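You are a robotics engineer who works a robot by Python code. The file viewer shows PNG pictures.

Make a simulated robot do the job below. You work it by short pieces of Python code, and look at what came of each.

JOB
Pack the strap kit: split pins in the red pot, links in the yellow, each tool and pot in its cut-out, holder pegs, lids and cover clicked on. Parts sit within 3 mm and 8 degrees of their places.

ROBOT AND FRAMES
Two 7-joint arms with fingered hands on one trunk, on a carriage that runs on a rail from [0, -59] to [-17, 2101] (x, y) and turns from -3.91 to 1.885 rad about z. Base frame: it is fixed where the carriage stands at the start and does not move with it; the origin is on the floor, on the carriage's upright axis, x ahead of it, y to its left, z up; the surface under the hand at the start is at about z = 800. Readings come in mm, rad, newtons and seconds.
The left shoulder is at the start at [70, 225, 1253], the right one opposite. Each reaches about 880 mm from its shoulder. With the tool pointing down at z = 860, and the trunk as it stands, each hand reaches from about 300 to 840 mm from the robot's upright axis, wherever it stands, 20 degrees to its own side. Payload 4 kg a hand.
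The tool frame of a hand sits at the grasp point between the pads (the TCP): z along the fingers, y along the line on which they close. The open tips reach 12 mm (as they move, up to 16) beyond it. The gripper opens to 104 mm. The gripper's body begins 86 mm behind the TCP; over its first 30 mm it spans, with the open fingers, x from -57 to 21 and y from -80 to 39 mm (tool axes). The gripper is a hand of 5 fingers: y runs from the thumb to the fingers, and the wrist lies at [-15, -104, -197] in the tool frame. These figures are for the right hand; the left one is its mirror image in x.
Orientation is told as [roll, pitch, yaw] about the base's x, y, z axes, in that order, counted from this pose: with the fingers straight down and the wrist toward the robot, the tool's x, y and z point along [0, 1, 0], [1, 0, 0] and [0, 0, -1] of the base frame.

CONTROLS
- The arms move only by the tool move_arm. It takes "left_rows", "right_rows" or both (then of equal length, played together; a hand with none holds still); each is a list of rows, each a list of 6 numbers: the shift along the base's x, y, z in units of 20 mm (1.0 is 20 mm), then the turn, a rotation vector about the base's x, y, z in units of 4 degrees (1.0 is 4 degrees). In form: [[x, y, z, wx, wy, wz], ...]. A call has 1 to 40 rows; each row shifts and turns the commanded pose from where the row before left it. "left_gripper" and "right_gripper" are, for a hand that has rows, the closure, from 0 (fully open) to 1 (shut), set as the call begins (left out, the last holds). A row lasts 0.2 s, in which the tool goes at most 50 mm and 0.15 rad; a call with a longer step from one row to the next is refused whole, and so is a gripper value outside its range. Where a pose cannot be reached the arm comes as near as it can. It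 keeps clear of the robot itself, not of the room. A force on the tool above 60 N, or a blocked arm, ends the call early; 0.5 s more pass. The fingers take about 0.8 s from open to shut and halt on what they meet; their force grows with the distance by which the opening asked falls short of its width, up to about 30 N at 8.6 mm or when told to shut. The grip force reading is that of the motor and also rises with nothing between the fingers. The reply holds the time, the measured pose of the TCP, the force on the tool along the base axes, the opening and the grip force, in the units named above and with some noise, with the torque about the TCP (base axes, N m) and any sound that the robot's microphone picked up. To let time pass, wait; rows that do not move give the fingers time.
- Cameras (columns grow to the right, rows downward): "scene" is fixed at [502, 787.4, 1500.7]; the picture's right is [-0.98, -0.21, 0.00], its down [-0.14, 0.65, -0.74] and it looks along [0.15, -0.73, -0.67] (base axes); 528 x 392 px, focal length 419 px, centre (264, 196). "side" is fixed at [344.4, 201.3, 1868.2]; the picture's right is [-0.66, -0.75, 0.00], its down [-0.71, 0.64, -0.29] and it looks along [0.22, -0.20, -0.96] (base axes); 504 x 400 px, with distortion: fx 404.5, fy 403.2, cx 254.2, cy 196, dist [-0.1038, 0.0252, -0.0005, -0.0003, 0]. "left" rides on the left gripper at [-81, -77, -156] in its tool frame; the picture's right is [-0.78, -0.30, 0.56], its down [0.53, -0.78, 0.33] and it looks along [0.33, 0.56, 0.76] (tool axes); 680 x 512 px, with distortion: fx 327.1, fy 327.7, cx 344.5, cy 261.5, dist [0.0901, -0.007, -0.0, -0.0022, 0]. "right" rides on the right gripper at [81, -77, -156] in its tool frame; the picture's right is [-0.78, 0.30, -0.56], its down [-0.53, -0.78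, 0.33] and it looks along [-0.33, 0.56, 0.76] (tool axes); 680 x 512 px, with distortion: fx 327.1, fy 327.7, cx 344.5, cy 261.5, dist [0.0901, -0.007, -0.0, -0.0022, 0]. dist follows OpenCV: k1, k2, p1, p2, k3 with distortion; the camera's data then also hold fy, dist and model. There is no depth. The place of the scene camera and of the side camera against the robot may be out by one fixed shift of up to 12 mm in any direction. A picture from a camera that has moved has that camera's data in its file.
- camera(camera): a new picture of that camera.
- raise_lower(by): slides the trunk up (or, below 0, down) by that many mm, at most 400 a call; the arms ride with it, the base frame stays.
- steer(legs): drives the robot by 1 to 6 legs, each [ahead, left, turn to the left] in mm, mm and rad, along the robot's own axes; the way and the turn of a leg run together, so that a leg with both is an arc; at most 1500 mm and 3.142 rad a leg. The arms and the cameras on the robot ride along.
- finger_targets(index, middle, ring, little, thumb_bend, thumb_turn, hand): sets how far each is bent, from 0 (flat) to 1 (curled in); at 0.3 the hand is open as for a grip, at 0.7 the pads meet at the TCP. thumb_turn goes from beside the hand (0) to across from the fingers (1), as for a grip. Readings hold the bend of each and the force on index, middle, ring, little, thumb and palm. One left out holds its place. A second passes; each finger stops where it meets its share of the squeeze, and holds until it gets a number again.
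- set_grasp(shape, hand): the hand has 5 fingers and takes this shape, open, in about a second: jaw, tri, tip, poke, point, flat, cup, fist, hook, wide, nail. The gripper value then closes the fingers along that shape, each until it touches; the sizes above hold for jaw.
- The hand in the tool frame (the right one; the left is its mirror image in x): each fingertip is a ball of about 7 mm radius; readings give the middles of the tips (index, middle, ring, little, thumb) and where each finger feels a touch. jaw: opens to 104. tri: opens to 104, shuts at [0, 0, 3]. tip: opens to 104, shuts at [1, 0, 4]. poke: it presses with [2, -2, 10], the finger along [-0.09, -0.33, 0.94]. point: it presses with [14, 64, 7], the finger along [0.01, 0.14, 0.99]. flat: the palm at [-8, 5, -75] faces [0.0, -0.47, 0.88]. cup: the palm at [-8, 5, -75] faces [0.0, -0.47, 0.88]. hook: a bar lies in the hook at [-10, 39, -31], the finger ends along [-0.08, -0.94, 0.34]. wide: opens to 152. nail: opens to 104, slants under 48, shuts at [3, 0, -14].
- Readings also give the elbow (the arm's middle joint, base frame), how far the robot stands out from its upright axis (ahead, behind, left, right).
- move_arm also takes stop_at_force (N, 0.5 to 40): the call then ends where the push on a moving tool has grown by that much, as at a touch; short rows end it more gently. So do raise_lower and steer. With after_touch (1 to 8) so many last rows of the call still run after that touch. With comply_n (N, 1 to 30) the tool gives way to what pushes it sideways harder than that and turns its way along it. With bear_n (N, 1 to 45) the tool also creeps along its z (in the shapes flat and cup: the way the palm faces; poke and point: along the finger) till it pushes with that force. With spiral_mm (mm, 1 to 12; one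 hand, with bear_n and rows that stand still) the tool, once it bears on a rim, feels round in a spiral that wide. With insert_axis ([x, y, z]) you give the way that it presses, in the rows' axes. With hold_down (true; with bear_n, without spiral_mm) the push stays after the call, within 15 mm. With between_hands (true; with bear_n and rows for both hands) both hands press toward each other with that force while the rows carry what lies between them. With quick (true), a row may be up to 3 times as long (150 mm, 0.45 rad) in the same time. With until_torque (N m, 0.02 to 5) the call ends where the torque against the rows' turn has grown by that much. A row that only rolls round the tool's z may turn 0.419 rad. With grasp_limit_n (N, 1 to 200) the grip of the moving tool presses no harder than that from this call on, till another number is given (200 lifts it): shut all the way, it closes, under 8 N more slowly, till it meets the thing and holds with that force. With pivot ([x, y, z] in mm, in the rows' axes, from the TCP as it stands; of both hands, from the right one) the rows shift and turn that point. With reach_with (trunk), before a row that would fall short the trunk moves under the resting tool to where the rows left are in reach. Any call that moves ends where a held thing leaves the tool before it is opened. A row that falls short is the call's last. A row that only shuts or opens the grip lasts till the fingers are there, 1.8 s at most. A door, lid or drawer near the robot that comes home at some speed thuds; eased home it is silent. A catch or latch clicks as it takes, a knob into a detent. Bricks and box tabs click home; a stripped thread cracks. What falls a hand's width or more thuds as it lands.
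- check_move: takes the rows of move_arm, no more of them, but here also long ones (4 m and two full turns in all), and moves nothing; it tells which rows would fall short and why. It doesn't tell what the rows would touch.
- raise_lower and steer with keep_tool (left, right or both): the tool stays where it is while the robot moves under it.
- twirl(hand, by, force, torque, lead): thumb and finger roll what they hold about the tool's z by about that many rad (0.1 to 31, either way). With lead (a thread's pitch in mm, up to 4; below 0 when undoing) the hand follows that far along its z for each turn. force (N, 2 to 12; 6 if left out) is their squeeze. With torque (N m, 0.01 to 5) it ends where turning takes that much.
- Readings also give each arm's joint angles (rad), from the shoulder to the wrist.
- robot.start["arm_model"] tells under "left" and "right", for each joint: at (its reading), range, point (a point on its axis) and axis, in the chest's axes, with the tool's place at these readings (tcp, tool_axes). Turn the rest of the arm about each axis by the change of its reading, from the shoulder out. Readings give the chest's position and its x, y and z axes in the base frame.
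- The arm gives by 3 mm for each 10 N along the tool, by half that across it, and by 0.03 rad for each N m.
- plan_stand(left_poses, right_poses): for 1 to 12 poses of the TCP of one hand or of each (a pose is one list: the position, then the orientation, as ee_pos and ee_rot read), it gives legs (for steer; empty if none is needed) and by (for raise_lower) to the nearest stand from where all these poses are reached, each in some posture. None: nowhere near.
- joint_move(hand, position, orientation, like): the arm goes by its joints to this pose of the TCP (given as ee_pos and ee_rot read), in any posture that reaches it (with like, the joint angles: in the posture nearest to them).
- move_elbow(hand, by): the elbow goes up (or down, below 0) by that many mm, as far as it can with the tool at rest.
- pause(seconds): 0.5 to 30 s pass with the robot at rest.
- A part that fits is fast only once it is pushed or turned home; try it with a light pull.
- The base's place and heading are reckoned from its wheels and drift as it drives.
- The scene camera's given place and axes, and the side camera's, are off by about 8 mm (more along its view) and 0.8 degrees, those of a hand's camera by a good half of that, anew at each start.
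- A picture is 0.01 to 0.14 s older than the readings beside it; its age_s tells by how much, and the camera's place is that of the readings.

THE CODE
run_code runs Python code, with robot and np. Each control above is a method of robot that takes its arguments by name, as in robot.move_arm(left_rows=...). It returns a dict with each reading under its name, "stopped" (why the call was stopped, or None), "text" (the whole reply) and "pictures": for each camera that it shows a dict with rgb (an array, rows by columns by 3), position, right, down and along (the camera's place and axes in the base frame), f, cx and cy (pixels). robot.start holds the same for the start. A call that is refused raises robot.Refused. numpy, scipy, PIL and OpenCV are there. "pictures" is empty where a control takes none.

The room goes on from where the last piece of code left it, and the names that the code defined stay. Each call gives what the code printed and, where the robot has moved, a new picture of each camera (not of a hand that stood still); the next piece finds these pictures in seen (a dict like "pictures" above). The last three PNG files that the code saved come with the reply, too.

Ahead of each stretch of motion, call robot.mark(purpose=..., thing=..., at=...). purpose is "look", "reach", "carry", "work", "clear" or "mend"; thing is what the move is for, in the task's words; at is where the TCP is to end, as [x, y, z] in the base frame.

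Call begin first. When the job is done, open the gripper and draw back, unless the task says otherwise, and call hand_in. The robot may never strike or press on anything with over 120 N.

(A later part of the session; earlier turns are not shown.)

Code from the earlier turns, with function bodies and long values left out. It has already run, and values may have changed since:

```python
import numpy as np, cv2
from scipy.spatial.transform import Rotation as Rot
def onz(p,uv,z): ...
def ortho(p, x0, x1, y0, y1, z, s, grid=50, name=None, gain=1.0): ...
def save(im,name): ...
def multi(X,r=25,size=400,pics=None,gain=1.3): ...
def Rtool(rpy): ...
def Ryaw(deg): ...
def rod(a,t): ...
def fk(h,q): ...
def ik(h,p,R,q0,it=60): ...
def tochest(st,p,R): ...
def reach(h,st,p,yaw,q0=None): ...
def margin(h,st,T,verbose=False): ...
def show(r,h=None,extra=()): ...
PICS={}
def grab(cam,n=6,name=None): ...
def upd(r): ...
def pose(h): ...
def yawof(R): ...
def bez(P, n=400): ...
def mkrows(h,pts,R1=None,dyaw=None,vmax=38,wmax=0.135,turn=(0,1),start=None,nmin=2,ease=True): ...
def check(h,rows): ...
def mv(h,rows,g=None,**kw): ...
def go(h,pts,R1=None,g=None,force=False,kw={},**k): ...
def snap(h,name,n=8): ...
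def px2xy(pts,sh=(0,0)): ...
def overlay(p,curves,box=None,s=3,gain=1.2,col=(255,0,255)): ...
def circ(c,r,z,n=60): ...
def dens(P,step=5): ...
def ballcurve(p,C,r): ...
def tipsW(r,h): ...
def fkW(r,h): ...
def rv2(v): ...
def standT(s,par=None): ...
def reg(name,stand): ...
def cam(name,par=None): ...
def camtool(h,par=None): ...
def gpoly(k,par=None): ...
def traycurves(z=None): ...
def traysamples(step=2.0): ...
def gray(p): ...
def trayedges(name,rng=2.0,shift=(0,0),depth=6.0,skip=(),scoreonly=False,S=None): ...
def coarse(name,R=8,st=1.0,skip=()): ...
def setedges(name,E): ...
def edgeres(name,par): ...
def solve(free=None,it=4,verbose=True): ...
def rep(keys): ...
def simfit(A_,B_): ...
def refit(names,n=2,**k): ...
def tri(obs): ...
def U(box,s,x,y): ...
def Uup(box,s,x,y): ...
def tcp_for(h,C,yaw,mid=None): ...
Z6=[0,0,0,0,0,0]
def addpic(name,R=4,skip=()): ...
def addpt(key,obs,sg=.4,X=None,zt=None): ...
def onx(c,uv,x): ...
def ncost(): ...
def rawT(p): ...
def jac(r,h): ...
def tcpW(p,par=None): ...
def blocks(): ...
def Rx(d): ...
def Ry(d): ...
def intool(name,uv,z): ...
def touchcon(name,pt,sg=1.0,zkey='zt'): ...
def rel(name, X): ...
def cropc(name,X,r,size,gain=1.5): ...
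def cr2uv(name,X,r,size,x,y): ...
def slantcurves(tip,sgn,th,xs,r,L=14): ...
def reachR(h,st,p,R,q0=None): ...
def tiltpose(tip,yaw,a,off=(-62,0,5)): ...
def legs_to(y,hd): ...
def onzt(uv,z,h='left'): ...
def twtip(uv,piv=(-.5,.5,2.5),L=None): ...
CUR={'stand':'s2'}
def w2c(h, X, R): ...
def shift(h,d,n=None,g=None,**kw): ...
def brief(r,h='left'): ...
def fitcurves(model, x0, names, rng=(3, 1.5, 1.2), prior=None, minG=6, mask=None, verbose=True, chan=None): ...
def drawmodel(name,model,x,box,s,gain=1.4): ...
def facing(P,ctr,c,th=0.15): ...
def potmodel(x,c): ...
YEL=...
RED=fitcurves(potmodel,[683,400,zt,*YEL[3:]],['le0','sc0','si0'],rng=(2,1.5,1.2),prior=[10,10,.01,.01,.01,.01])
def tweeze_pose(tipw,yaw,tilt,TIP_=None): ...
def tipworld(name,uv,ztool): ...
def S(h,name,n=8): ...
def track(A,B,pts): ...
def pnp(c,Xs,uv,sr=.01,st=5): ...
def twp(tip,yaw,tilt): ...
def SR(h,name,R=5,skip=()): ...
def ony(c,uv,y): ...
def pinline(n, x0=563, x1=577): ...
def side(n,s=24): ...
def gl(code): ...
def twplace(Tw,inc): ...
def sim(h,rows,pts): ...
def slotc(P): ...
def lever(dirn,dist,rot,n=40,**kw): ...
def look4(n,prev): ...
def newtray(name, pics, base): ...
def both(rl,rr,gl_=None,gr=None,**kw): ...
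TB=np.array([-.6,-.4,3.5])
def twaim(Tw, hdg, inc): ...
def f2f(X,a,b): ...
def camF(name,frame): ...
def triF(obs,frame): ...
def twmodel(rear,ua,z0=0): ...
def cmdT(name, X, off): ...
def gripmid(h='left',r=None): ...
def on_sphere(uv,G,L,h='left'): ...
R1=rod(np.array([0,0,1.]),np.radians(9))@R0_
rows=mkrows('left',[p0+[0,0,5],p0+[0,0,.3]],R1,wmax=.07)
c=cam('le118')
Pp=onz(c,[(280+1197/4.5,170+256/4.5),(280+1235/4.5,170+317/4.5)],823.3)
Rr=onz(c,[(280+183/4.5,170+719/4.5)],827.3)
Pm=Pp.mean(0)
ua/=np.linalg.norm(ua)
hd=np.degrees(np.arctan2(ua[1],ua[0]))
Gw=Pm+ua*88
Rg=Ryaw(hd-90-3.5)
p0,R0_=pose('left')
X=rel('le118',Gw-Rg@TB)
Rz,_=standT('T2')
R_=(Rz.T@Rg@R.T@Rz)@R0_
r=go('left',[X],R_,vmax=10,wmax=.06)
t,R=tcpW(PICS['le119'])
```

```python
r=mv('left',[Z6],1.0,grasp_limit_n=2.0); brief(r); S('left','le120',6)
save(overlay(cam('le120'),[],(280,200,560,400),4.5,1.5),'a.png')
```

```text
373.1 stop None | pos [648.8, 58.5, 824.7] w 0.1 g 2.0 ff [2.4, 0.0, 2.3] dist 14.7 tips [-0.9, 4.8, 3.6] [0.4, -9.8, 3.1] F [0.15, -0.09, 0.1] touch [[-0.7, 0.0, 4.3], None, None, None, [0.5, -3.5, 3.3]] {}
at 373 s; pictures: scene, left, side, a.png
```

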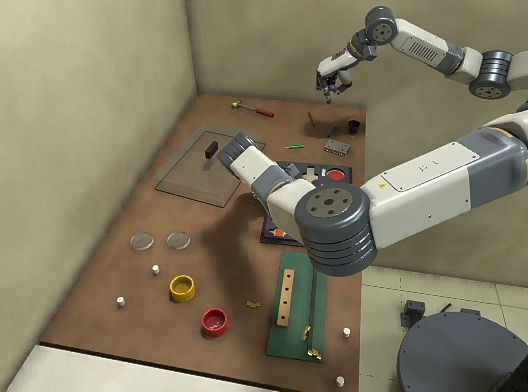

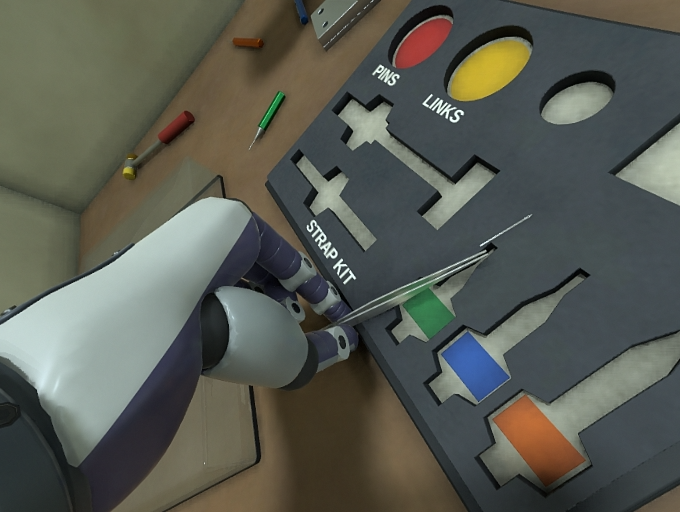

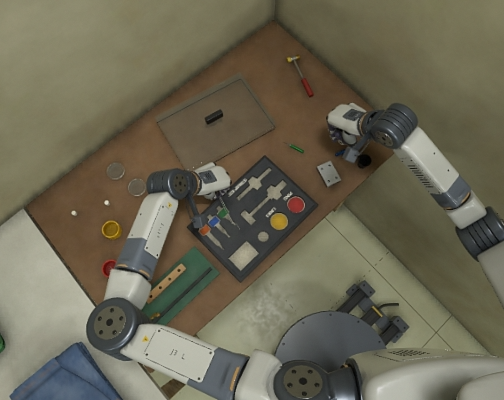

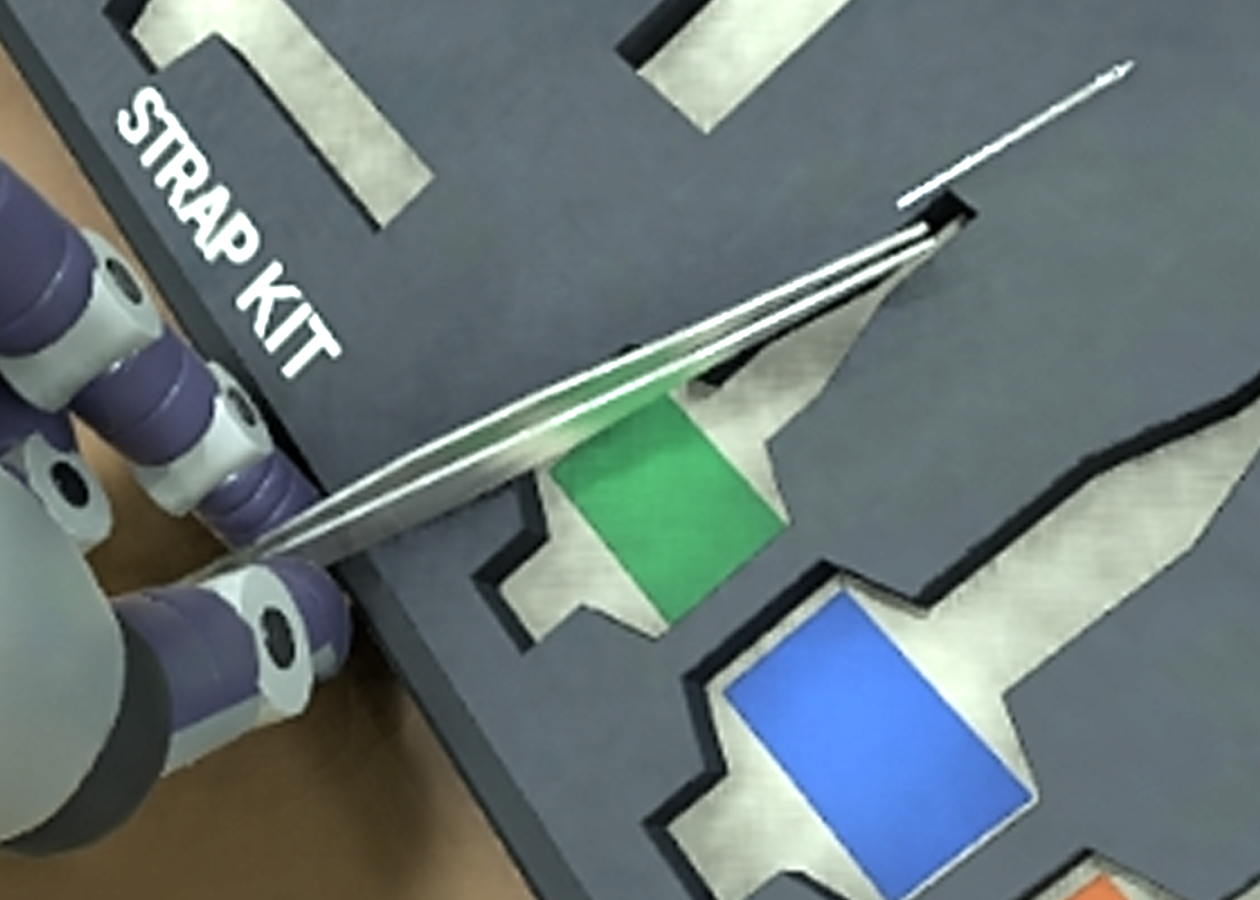

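```python
r=mv('left',[Z6],1.0,grasp_limit_n=1.0); brief(r); SR('left','le121')
save(overlay(cam('le121'),[],(280,200,560,400),4.5,1.5),'a.png')
```

```text
373.8 stop None | pos [648.7, 58.5, 824.8] w 0.1 g 1.2 ff [1.3, 0.0, 1.5] dist 15.8 tips [-2.2, 5.7, 5.0] [0.4, -9.8, 3.1] F [-0.16, -0.18, 0.09] touch [[-0.9, 1.7, 3.2], None, None, None, [-0.9, -3.4, 4.2]] {}
le121 coarse [85.5  1.5 -0.5] 502
le121 coarse [87.3  0.   0. ] 502
le121 [-1.3302e+00  8.0400e-02 -4.4310e-01  5.0000e-04  4.3000e-03 -3.4000e-03]
at 374 s; pictures: scene, side, a.png
```

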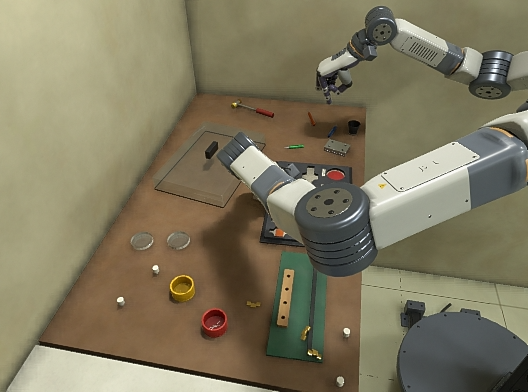

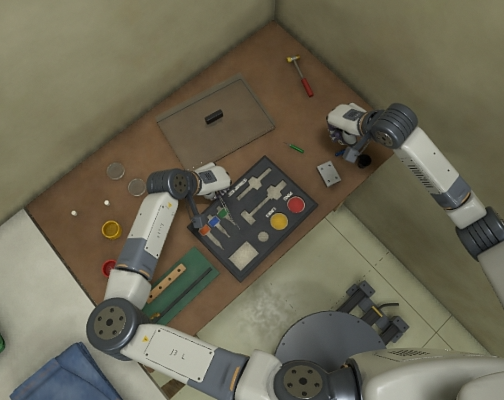

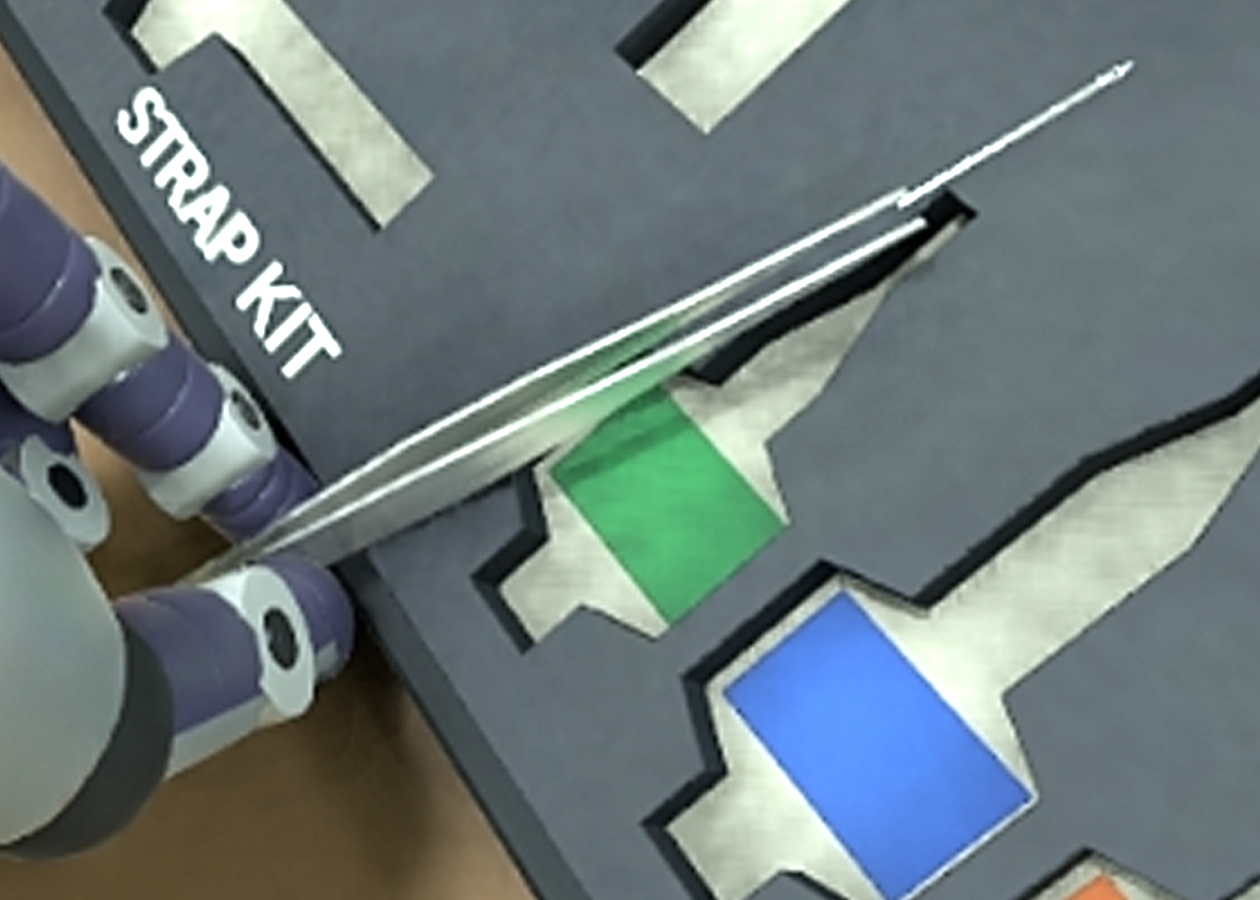

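```python
t,R=tcpW(PICS['le121']); c=cam('le121')
W=onz(c,[(481.1,242.2),(486,249.3)],823.2); TIP=(W.mean(0)-t)@R; Gt=gripmid(); print(W.round(1),TIP,Gt,np.linalg.norm(TIP-Gt))
Pe=onz(c,[(280+900/4.5,200+206/4.5),(280+1132/4.5,200+64/4.5)],818.6); print(Pe.round(1))
P4=Pe; Pc4=P4.mean(0); d4=P4[1]-P4[0]; h4=np.degrees(np.arctan2(d4[1],d4[0])); print(Pc4,h4)
def rows_pt(h,off,pts,R1,**k):
    # rows in which the tool point `off` (not the TCP) follows the path
    p0,Rs=pose(h); rows=mkrows(h,pts,R1,start=(p0+Rs@off,Rs),**k); out=[]; Rk=Rs
    for r_ in rows:
        Rn=Rot.from_rotvec(np.radians(np.array(r_[3:])*4)).as_matrix()@Rk
        out.append([float(x) for x in np.r_[np.array(r_[:3])-(Rn-Rk)@off/20,r_[3:]]]); Rk=Rn
    return out
def relR(name,Rw):
    p=PICS[name]; h=p['cam']; t,R=tcpW(p); Rz,_=standT(p['stand']); return (Rz.T@Rw@R.T@Rz)@Rtool(p['r'][h+'_ee_rot'])
Tw=Pc4+[0,0,6.5]
Xw,Rw,yt=twaim(Tw,h4,45); print(Xw,yt)
X,R_=w2c('left',Xw,Rw); p0,Rs=pose('left'); T0=p0+Rs@TIP; T1=X+R_@TIP
rows=rows_pt('left',TIP,[T0+[0,0,14],T1+[0,0,12],T1],R_,wmax=.1); print(len(rows),check('left',rows)[:30]); print(sim('left',rows,[TIP])[:,0].round(1).tolist())
robot.mark(purpose='reach',thing='split pin',at=X.tolist())
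r=mv('left',rows); brief(r); SR('left','le122')
t,R=tcpW(PICS['le122']); print(t+R@TIP,Tw)
save(overlay(cam('le122'),[P4[:1],P4[1:],[t+R@TIP]],(430,190,550,300),9,1.5),'a.png')
```

```text
[[570.7  72.1 823.2]
 [571.6  76.5 823.2]] [-88.91480502  -4.34796757   3.56771843] [-0.9  -2.05  4.05] 88.0461194718547
[[571.8  71.  818.6]
 [546.1  75.4 818.6]]
[558.9339129   73.21501678 818.6       ] 170.3744710156686
[617.81904943  61.06635098 890.84516412] [-97.51023481  45.3334806 ]
10 every row is in reach
left fin
[[561.8, 77.7, 823.0], [561.8, 77.7, 826.5], [561.4, 77.7, 830.4], [559.4, 77.5, 833.8], [555.7, 77.3, 834.9], [551.9, 77.0, 834.0], [549.5, 76.9, 831.0], [549.0, 76.8, 827.1], [549.0, 76.8, 824.0], [549.0, 76.8, 822.6]]
377.6 stop None | pos [608.4, 65.4, 888.0] w 0.1 g 1.2 ff [1.7, 0.1, 1.6] dist 15.9 tips [-0.8, 6.0, 4.9] [0.4, -9.8, 3.1] F [-0.6, 0.7, -0.1] touch [[-1.4, -0.7, 4.1], None, None, None, [-0.7, -3.0, 3.3]] {}
le122 coarse [87.6  0.  -1.5] 573
le122 coarse [88.4  0.   0. ] 573
le122 [ 7.0500e-02  1.0275e+00 -1.5360e-01  4.0000e-04  8.0000e-04 -1.6000e-03]
[558.31156048  73.74037286 824.40226698] [558.9339129   73.21501678 825.1       ]
at 378 s; pictures: scene, left, side, a.png
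```

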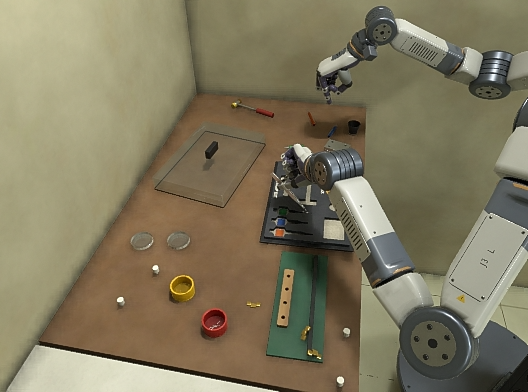

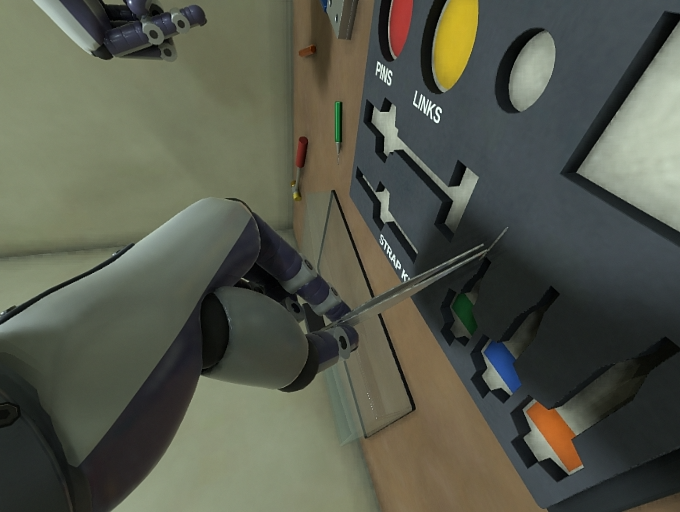

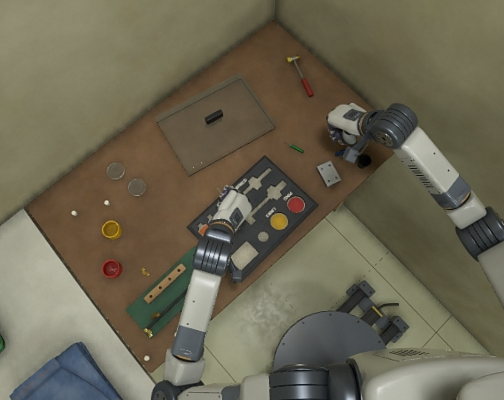

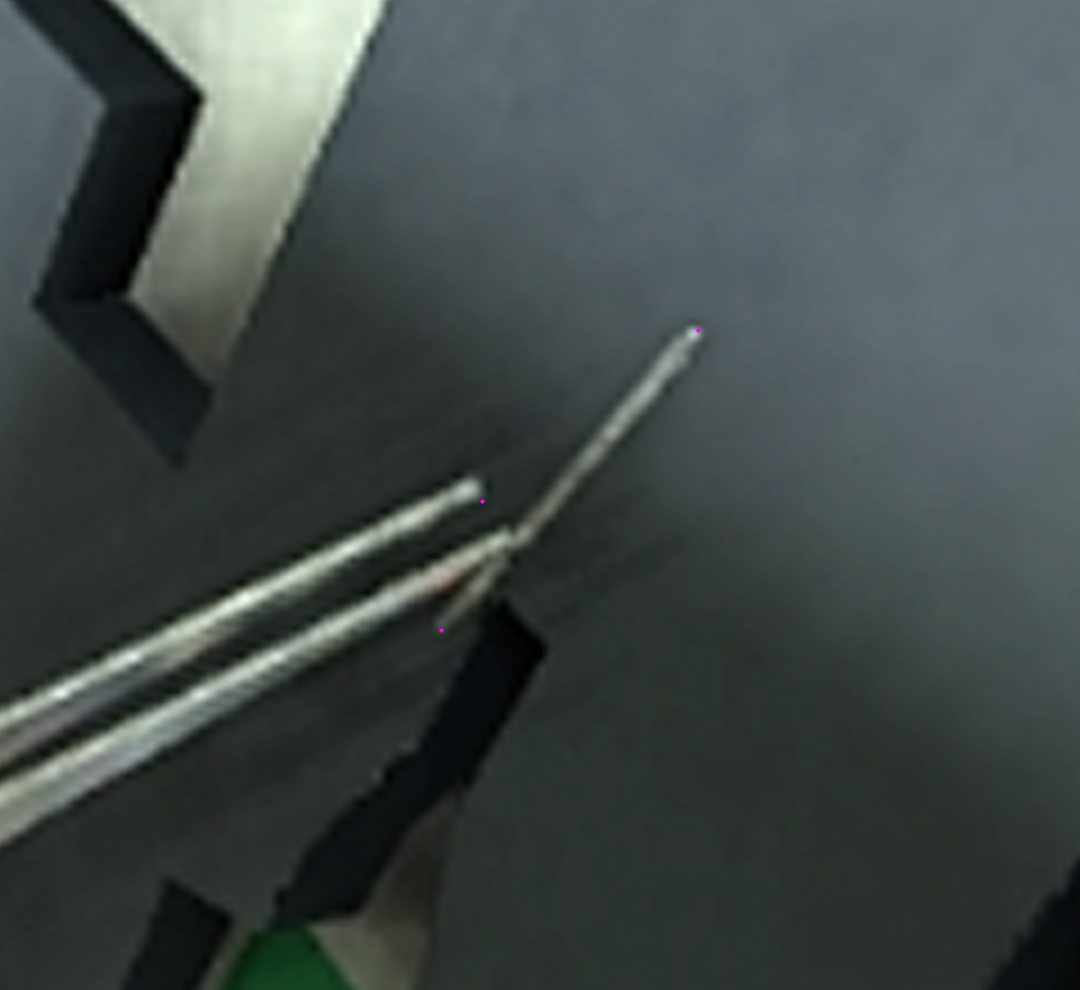

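```python
def tips_tool(uvs,zt_): return onzt(uvs,zt_)
Xt=onzt([(482.9,244.1),(486.4,249.7)],3.6); TIP=Xt.mean(0); t,R=tcpW(PICS['le122']); print(Xt.round(1),(t+Xt@R.T).round(1))
d=(Pc4+[0,0,1.6])-(t+R@TIP); print(d); d[0]=0; d[1]+=.1
Rz,_=standT('T2'); dd=d@Rz; p0,_=pose('left')
robot.mark(purpose='reach',thing='split pin',at=(p0+dd).tolist())
r=shift('left',dd,n=2); brief(r); SR('left','le123')
t,R=tcpW(PICS['le123']); print(t+R@TIP)
save(overlay(cam('le123'),[P4[:1],P4[1:],[t+R@TIP]],(450,210,520,280),15,1.8),'a.png')
```

```text
[[-89.1  -3.4   3.6]
 [-88.9  -6.9   3.6]] [[558.1  72.8 824.2]
 [558.7  76.3 824.4]]
[ 0.56360324 -1.33027318 -4.10284284]
378.5 stop None | pos [607.7, 63.2, 883.7] w 0.1 g 0.8 ff [1.6, 0.0, 1.5] dist 15.9 tips [-0.8, 6.0, 4.9] [0.4, -9.8, 3.1] F [0.6, 0.5, 0.2] touch [[-0.3, 0.0, 4.1], None, None, None, [-1.7, -3.2, 3.7]] {}
le123 coarse [90.2  0.  -1. ] 583
le123 coarse [88.4  0.   0. ] 583
le123 [-0.2935  0.8387  0.3291 -0.     -0.0009 -0.0015]
[557.66195979  72.17832999 820.67004626]
at 379 s; pictures: scene, left, side, a.png
```

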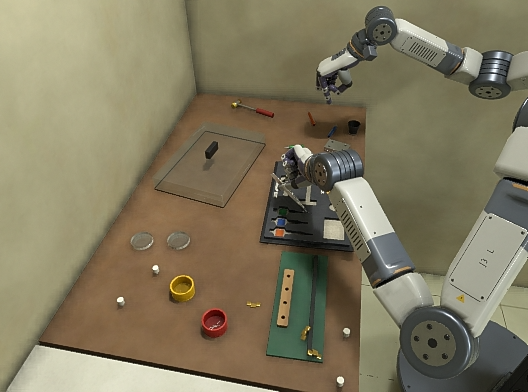

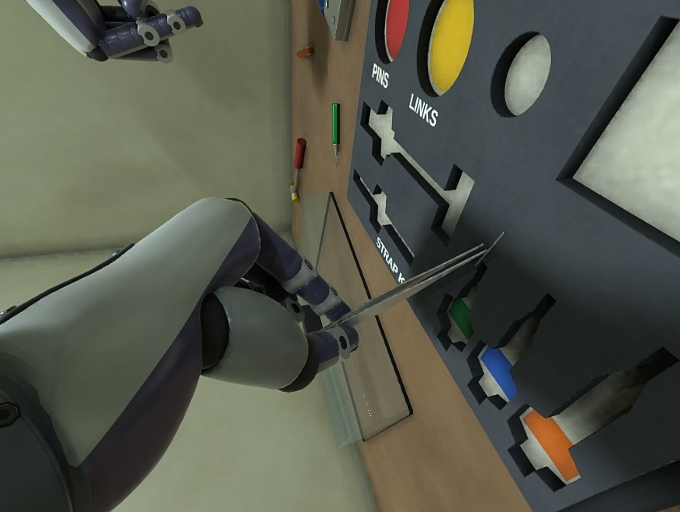

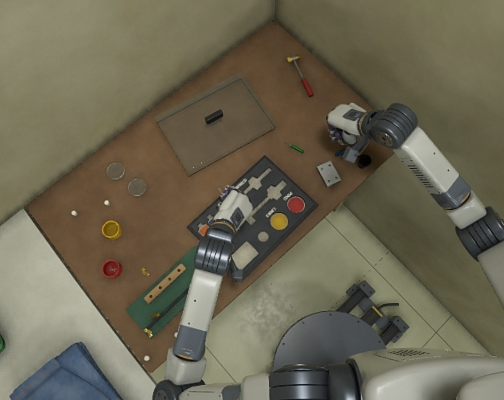

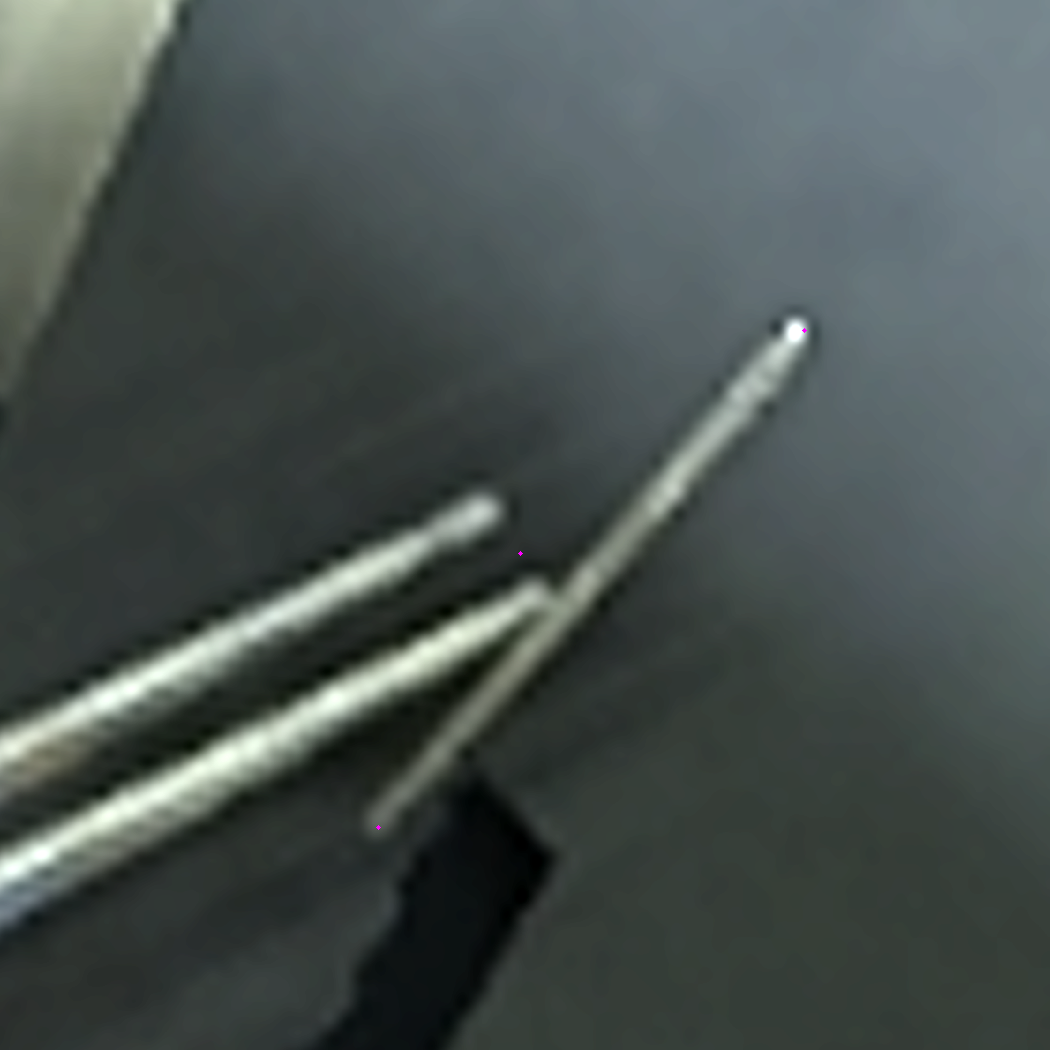

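```python
r=shift('left',[0,1.1,-2.2],n=2); brief(r); SR('left','le124')
t,R=tcpW(PICS['le124']); print(t+R@TIP)
save(overlay(cam('le124'),[P4[:1],P4[1:],[t+R@TIP]],(450,210,520,280),15,1.8),'a.png')
```

```text
379.1 stop None | pos [607.8, 64.3, 881.7] w 0.1 g 0.9 ff [1.6, 0.1, 1.6] dist 15.9 tips [-0.8, 6.0, 4.9] [0.4, -9.8, 3.1] F [0.2, -0.5, 0.7] touch [[-1.3, 0.3, 4.0], None, None, None, [-1.2, -3.6, 3.9]] {}
le124 coarse [83.7 -0.5 -1. ] 580
le124 coarse [86.6  0.   0. ] 580
le124 [-0.0382  0.8672  0.3513 -0.001   0.     -0.0013]
[558.12952266  73.68846085 818.44450535]
at 379 s; pictures: scene, side, a.png
```

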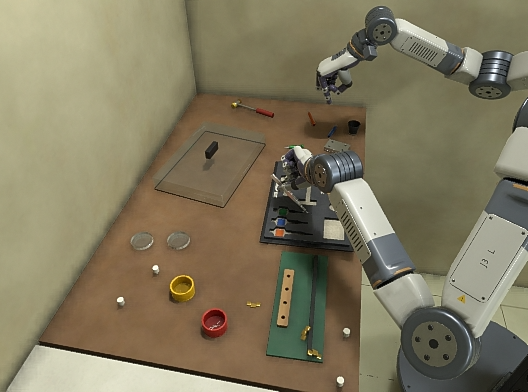

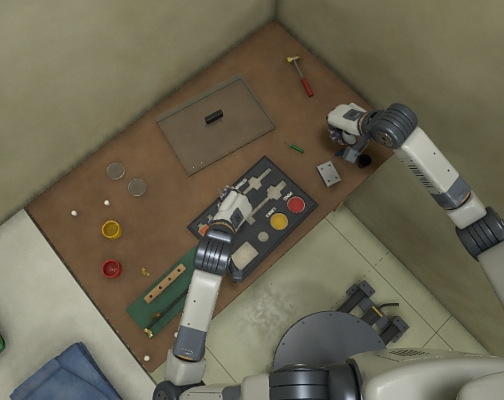

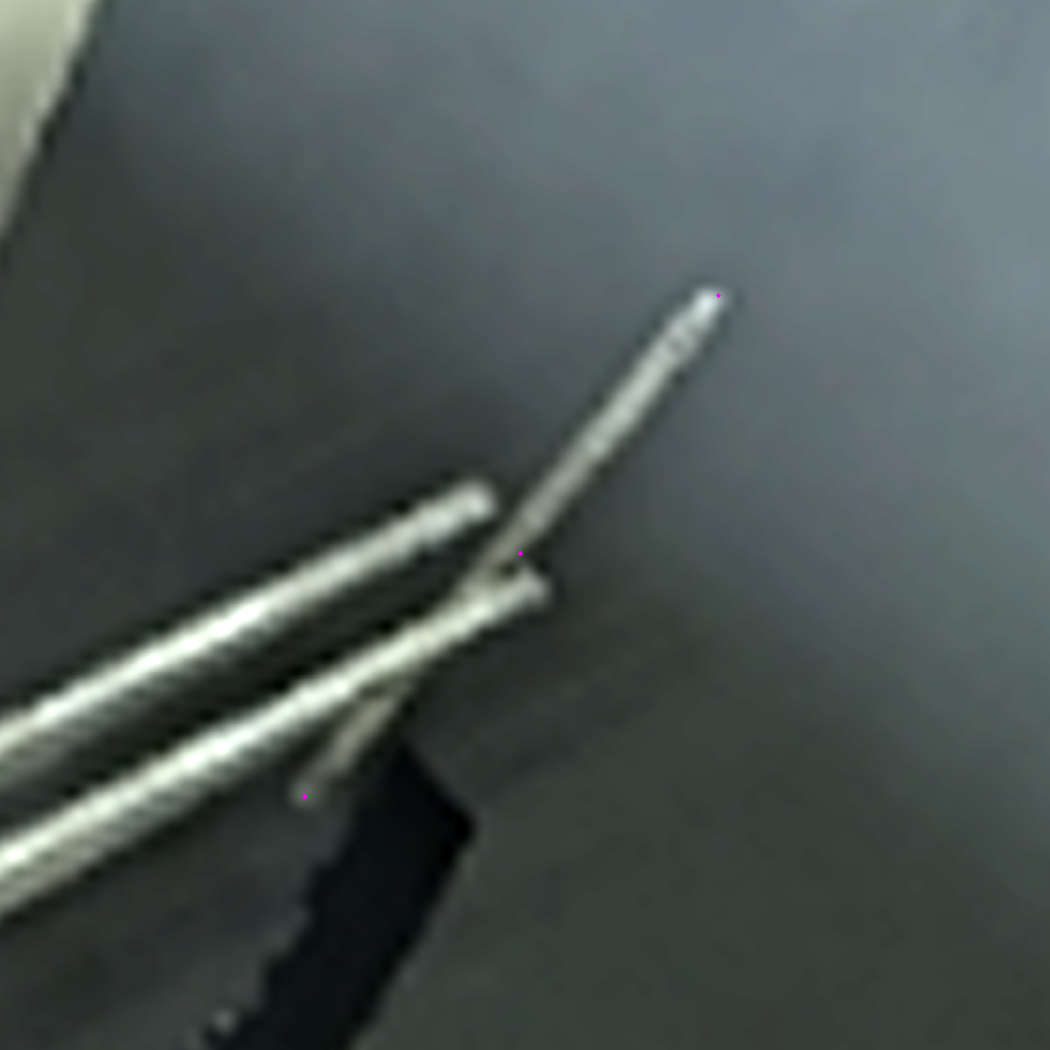

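```python
p0,_=pose('left'); robot.mark(purpose='reach',thing='split pin',at=(p0+[0,-2,-.8]).tolist())
r=mv('left',[[0,-.05,-.025,0,0,0],[0,-.05,-.015,0,0,0],Z6],1.0,grasp_limit_n=3.6); brief(r); S('left','le125',6)
save(overlay(cam('le125'),[P4[:1],P4[1:]],(450,210,530,290),13,1.8),'a.png')
```

```text
379.8 stop None | pos [609.5, 63.1, 878.9] w 0.1 g 3.7 ff [3.4, 0.0, 3.5] dist 14.4 tips [-1.9, 4.8, 3.8] [-0.5, -9.5, 3.5] F [-0.1, -0.2, -0.5] touch [[-1.1, -0.2, 5.0], None, None, None, [-0.6, -3.0, 4.0]] {}
at 380 s; pictures: scene, side, a.png
```

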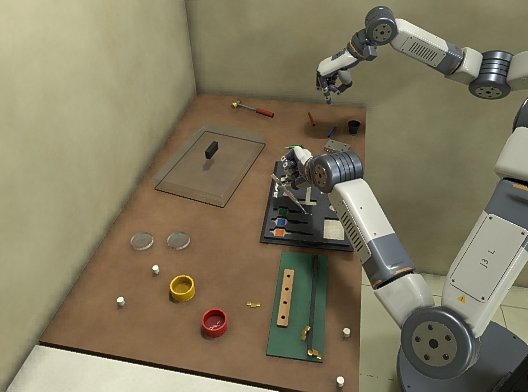

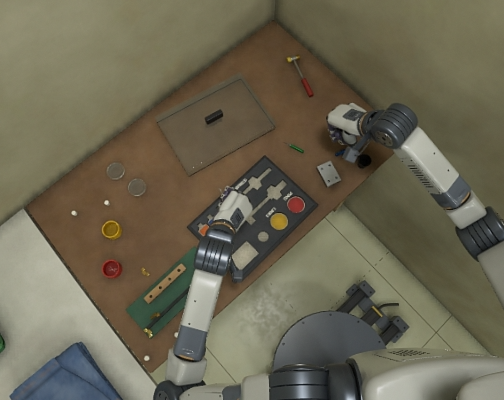

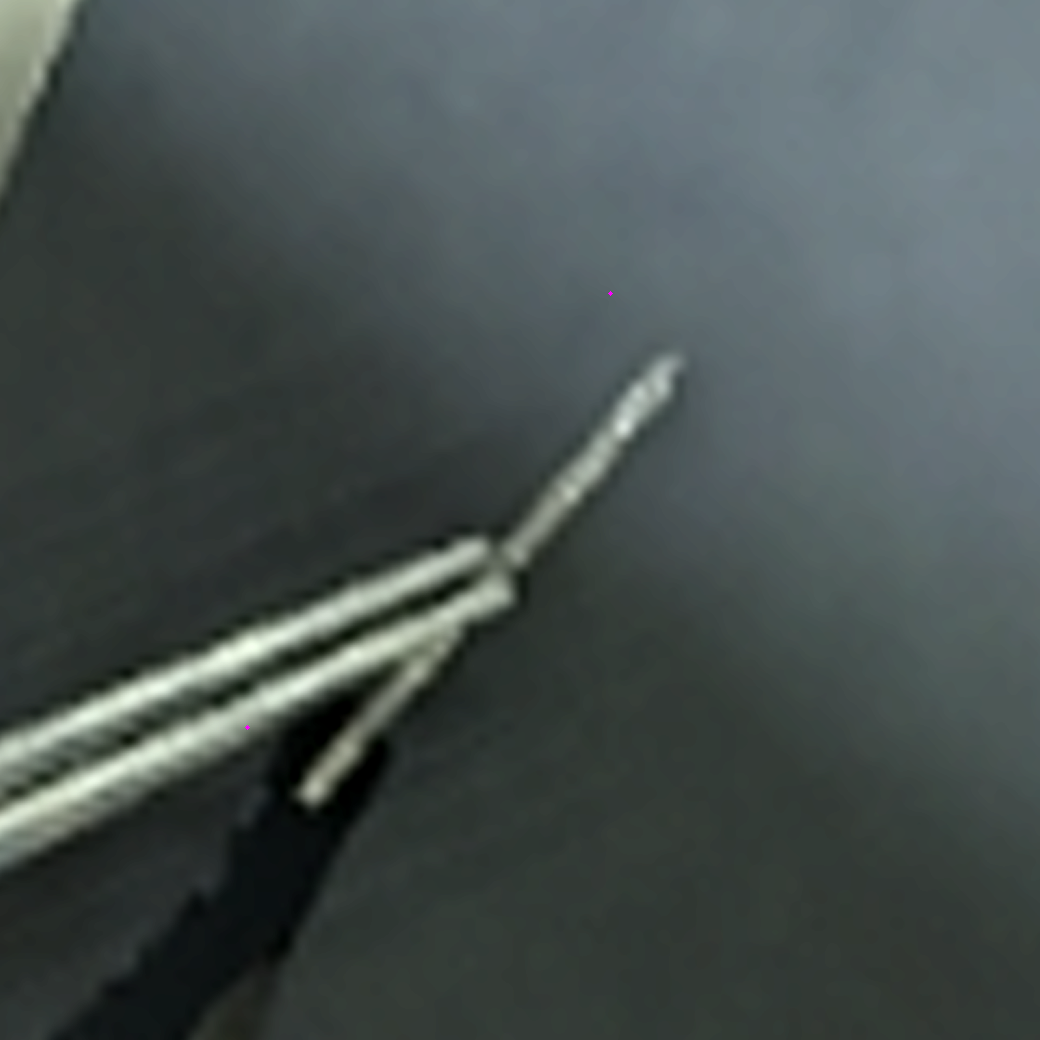

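```python
p0,_=pose('left'); robot.mark(purpose='carry',thing='split pin',at=(p0+[0,4,34]).tolist())
r=mv('left',[[0,0,.15,0,0,0],[0,0,.35,0,0,0],[0,.05,.6,0,0,0],[0,.15,.6,0,0,0]]); brief(r); S('left','le126',4)
save(overlay(cam('le126'),[],(450,210,530,290),12,1.8),'a.png')
print(RED,YEL)
```

```text
381.1 stop None | pos [607.8, 68.0, 916.6] w 0.1 g 3.4 ff [3.5, 0.0, 3.6] dist 14.4 tips [-1.9, 4.8, 3.8] [-0.5, -9.5, 3.5] F [-0.3, -0.3, -0.7] touch [[-0.9, 0.0, 3.9], None, None, None, [-0.9, -3.3, 3.4]] {}
[681.34603193 398.750684   802.4734128   22.80169687  21.80534449
  20.31198674] [767.27757438 337.50696551 804.03445541  22.80108165  23.39701147
  20.30771117]
at 381 s; pictures: scene, left, side, a.png
```

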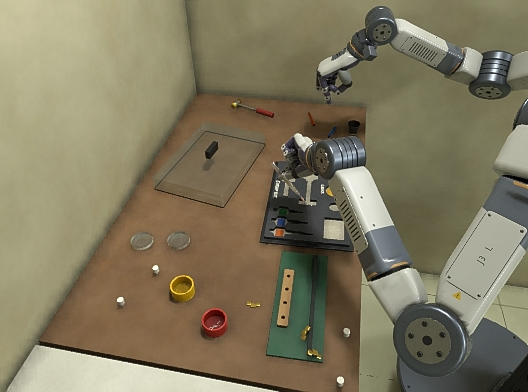

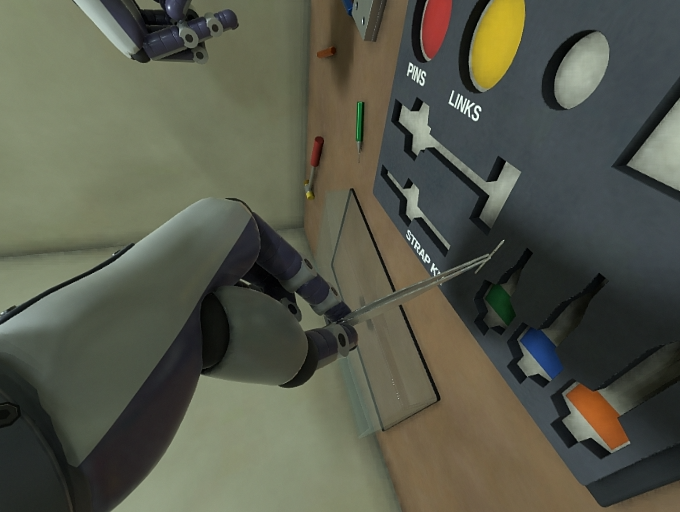

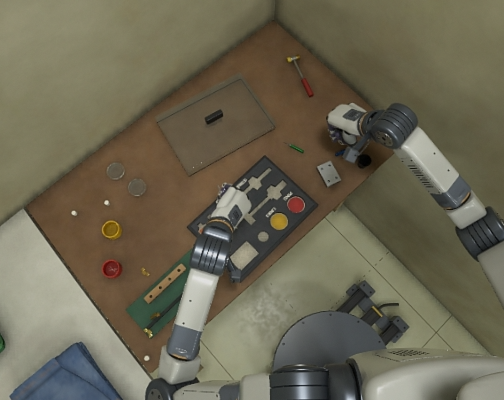

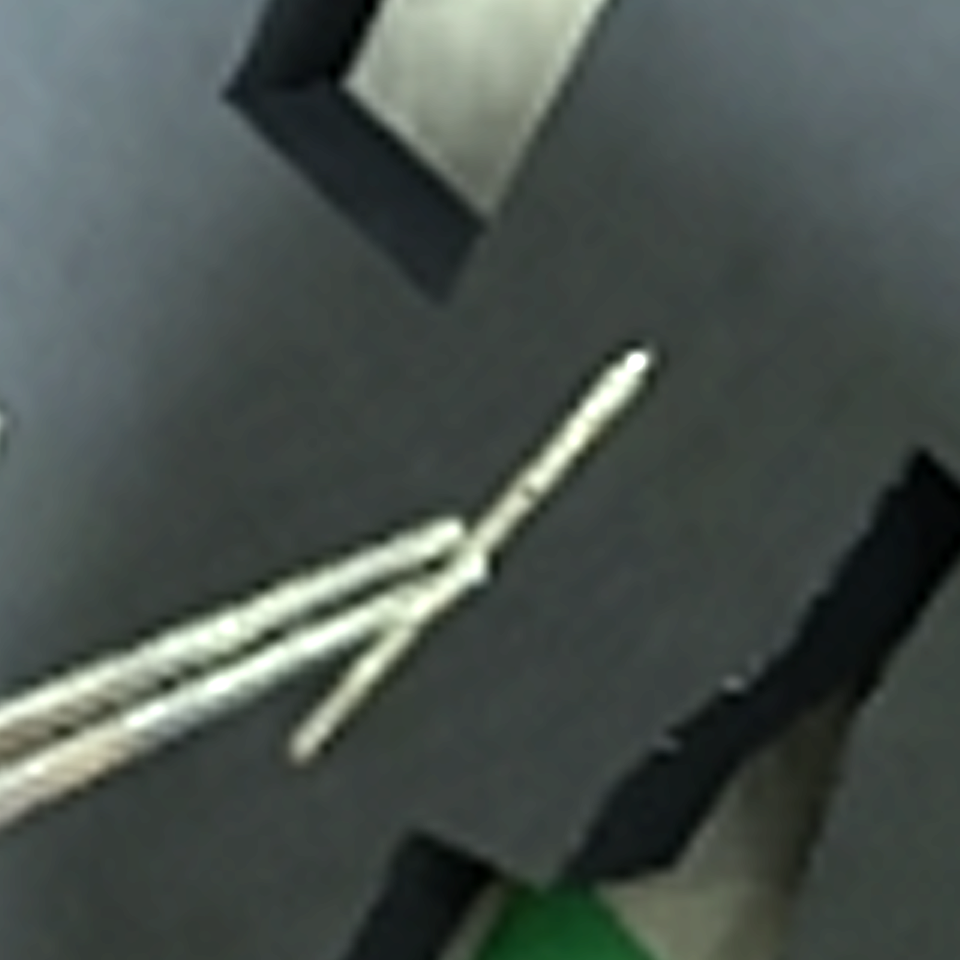

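```python
TIP=np.ravel(onzt([(489,255.6)],3.0)); print(TIP)
CUR['stand']='s2'
Tw=np.array([680.5,398.8,836.]); Xw,Rw,yt=twaim(Tw,176,45); X,R_=w2c('left',Xw,Rw); p0,Rs=pose('left')
rows=mkrows('left',[p0+[15,60,14],X+[-12,-40,26],X],R_,vmax=28); print(X,yt,len(rows),check('left',rows)[:30]); print(sim('left',rows,[TIP])[:,0].round().tolist())
robot.mark(purpose='carry',thing='split pin',at=X.tolist())
r=mv('left',rows); brief(r); S('left','le127',6)
t,R=tcpW(PICS['le127']); print(t+R@TIP); c=cam('le127')
save(overlay(c,[circ(RED[:2],20.3,825.3),[t+R@TIP]],(420,170,600,340),6,1.5),'a.png')
```

```text
[-88.35334342 -10.43276554   3.        ]
[738.24784072 391.16542226 899.14358138] [-86.24542208  45.95106618] 15 every row is in reach
left fin
[[551.0, 96.0, 855.0], [557.0, 117.0, 860.0], [565.0, 141.0, 863.0], [575.0, 165.0, 865.0], [585.0, 189.0, 865.0], [596.0, 212.0, 864.0], [607.0, 235.0, 863.0], [618.0, 258.0, 863.0], [629.0, 281.0, 862.0], [640.0, 305.0, 861.0], [651.0, 328.0, 860.0], [661.0, 351.0, 857.0], [670.0, 374.0, 849.0], [676.0, 391.0, 839.0], [678.0, 398.0, 834.0]]
384.5 stop None | pos [737.4, 389.3, 895.5] w 0.1 g 3.5 ff [3.5, 0.1, 3.6] dist 14.7 tips [-3.1, 5.0, 4.1] [-0.5, -9.5, 3.5] F [-0.1, 0.5, -0.3] touch [[-0.5, 0.8, 4.1], None, None, None, [-0.9, -2.4, 3.2]] {}
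[679.4840386  397.88391887 832.98797878]
at 385 s; pictures: scene, left, side, a.png
```

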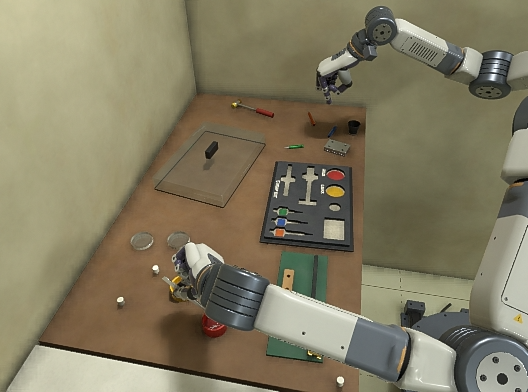

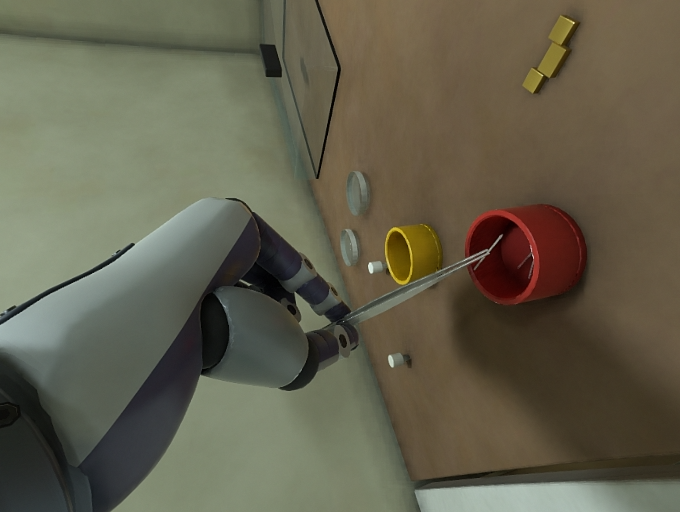

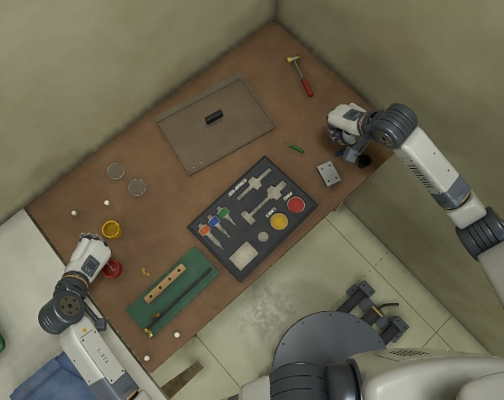

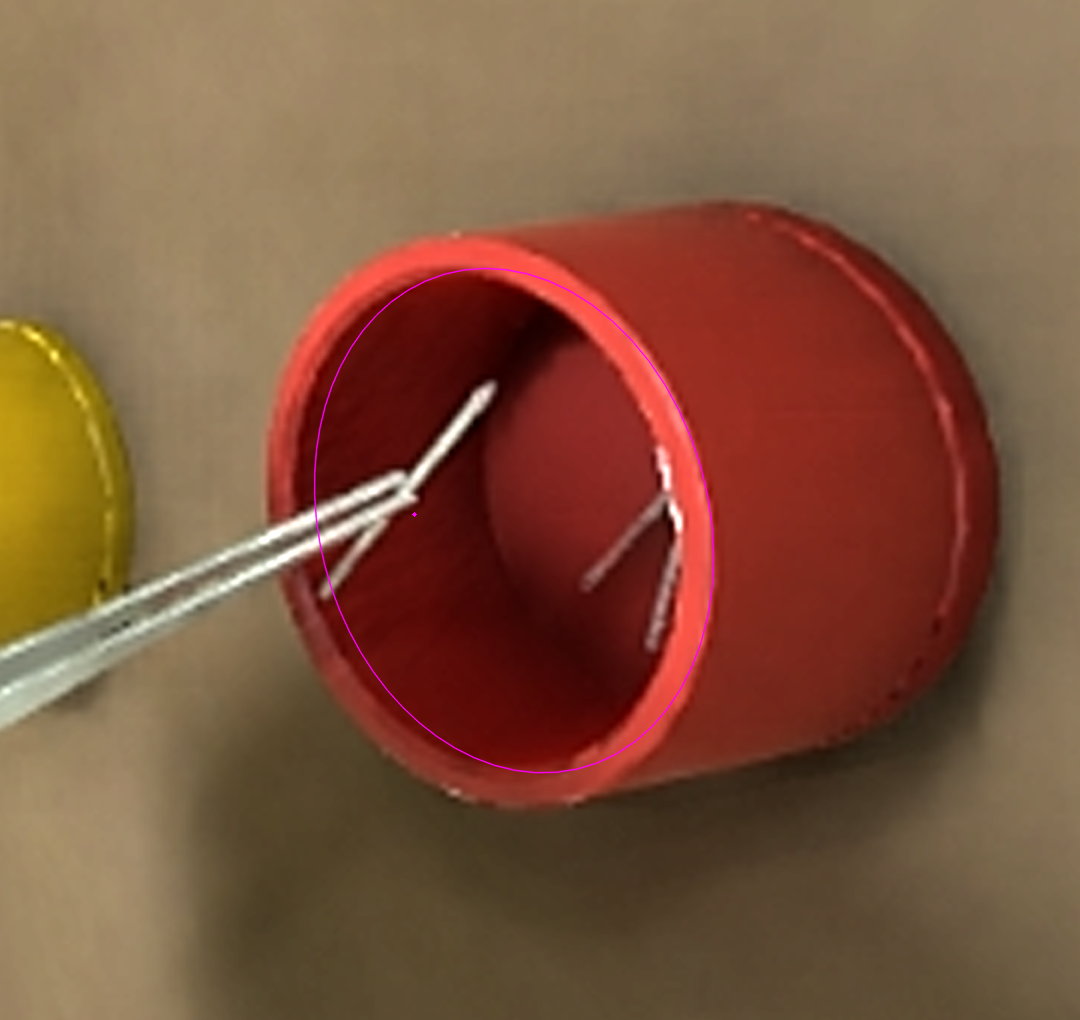

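```python
p0,_=pose('left'); robot.mark(purpose='carry',thing='split pin',at=(p0+[0,1,-18]).tolist())
r=shift('left',[0,1,-18],n=3); brief(r)
r=mv('left',[Z6],1.0,grasp_limit_n=1.2); brief(r); S('left','le128',6)
save(overlay(cam('le128'),[],(420,170,600,340),6,1.5),'a.png')
```

```text
385.5 stop None | pos [738.6, 391.2, 878.8] w 0.1 g 3.3 ff [3.6, 0.0, 3.6] dist 14.7 tips [-3.1, 5.0, 4.1] [-0.5, -9.5, 3.5] F [-0.1, -0.3, -0.2] touch [[-1.1, -0.1, 3.9], None, None, None, [-0.5, -3.5, 3.5]] {}
386.1 stop None | pos [738.5, 391.4, 878.8] w 0.1 g 1.2 ff [2.3, 0.1, 2.3] dist 14.2 tips [-1.3, 4.7, 3.5] [-0.5, -9.5, 3.5] F [0.15, 0.03, -0.09] touch [[-1.2, 0.1, 3.9], None, None, None, [0.0, -2.7, 3.8]] {}
at 386 s; pictures: scene, left, side, a.png
```

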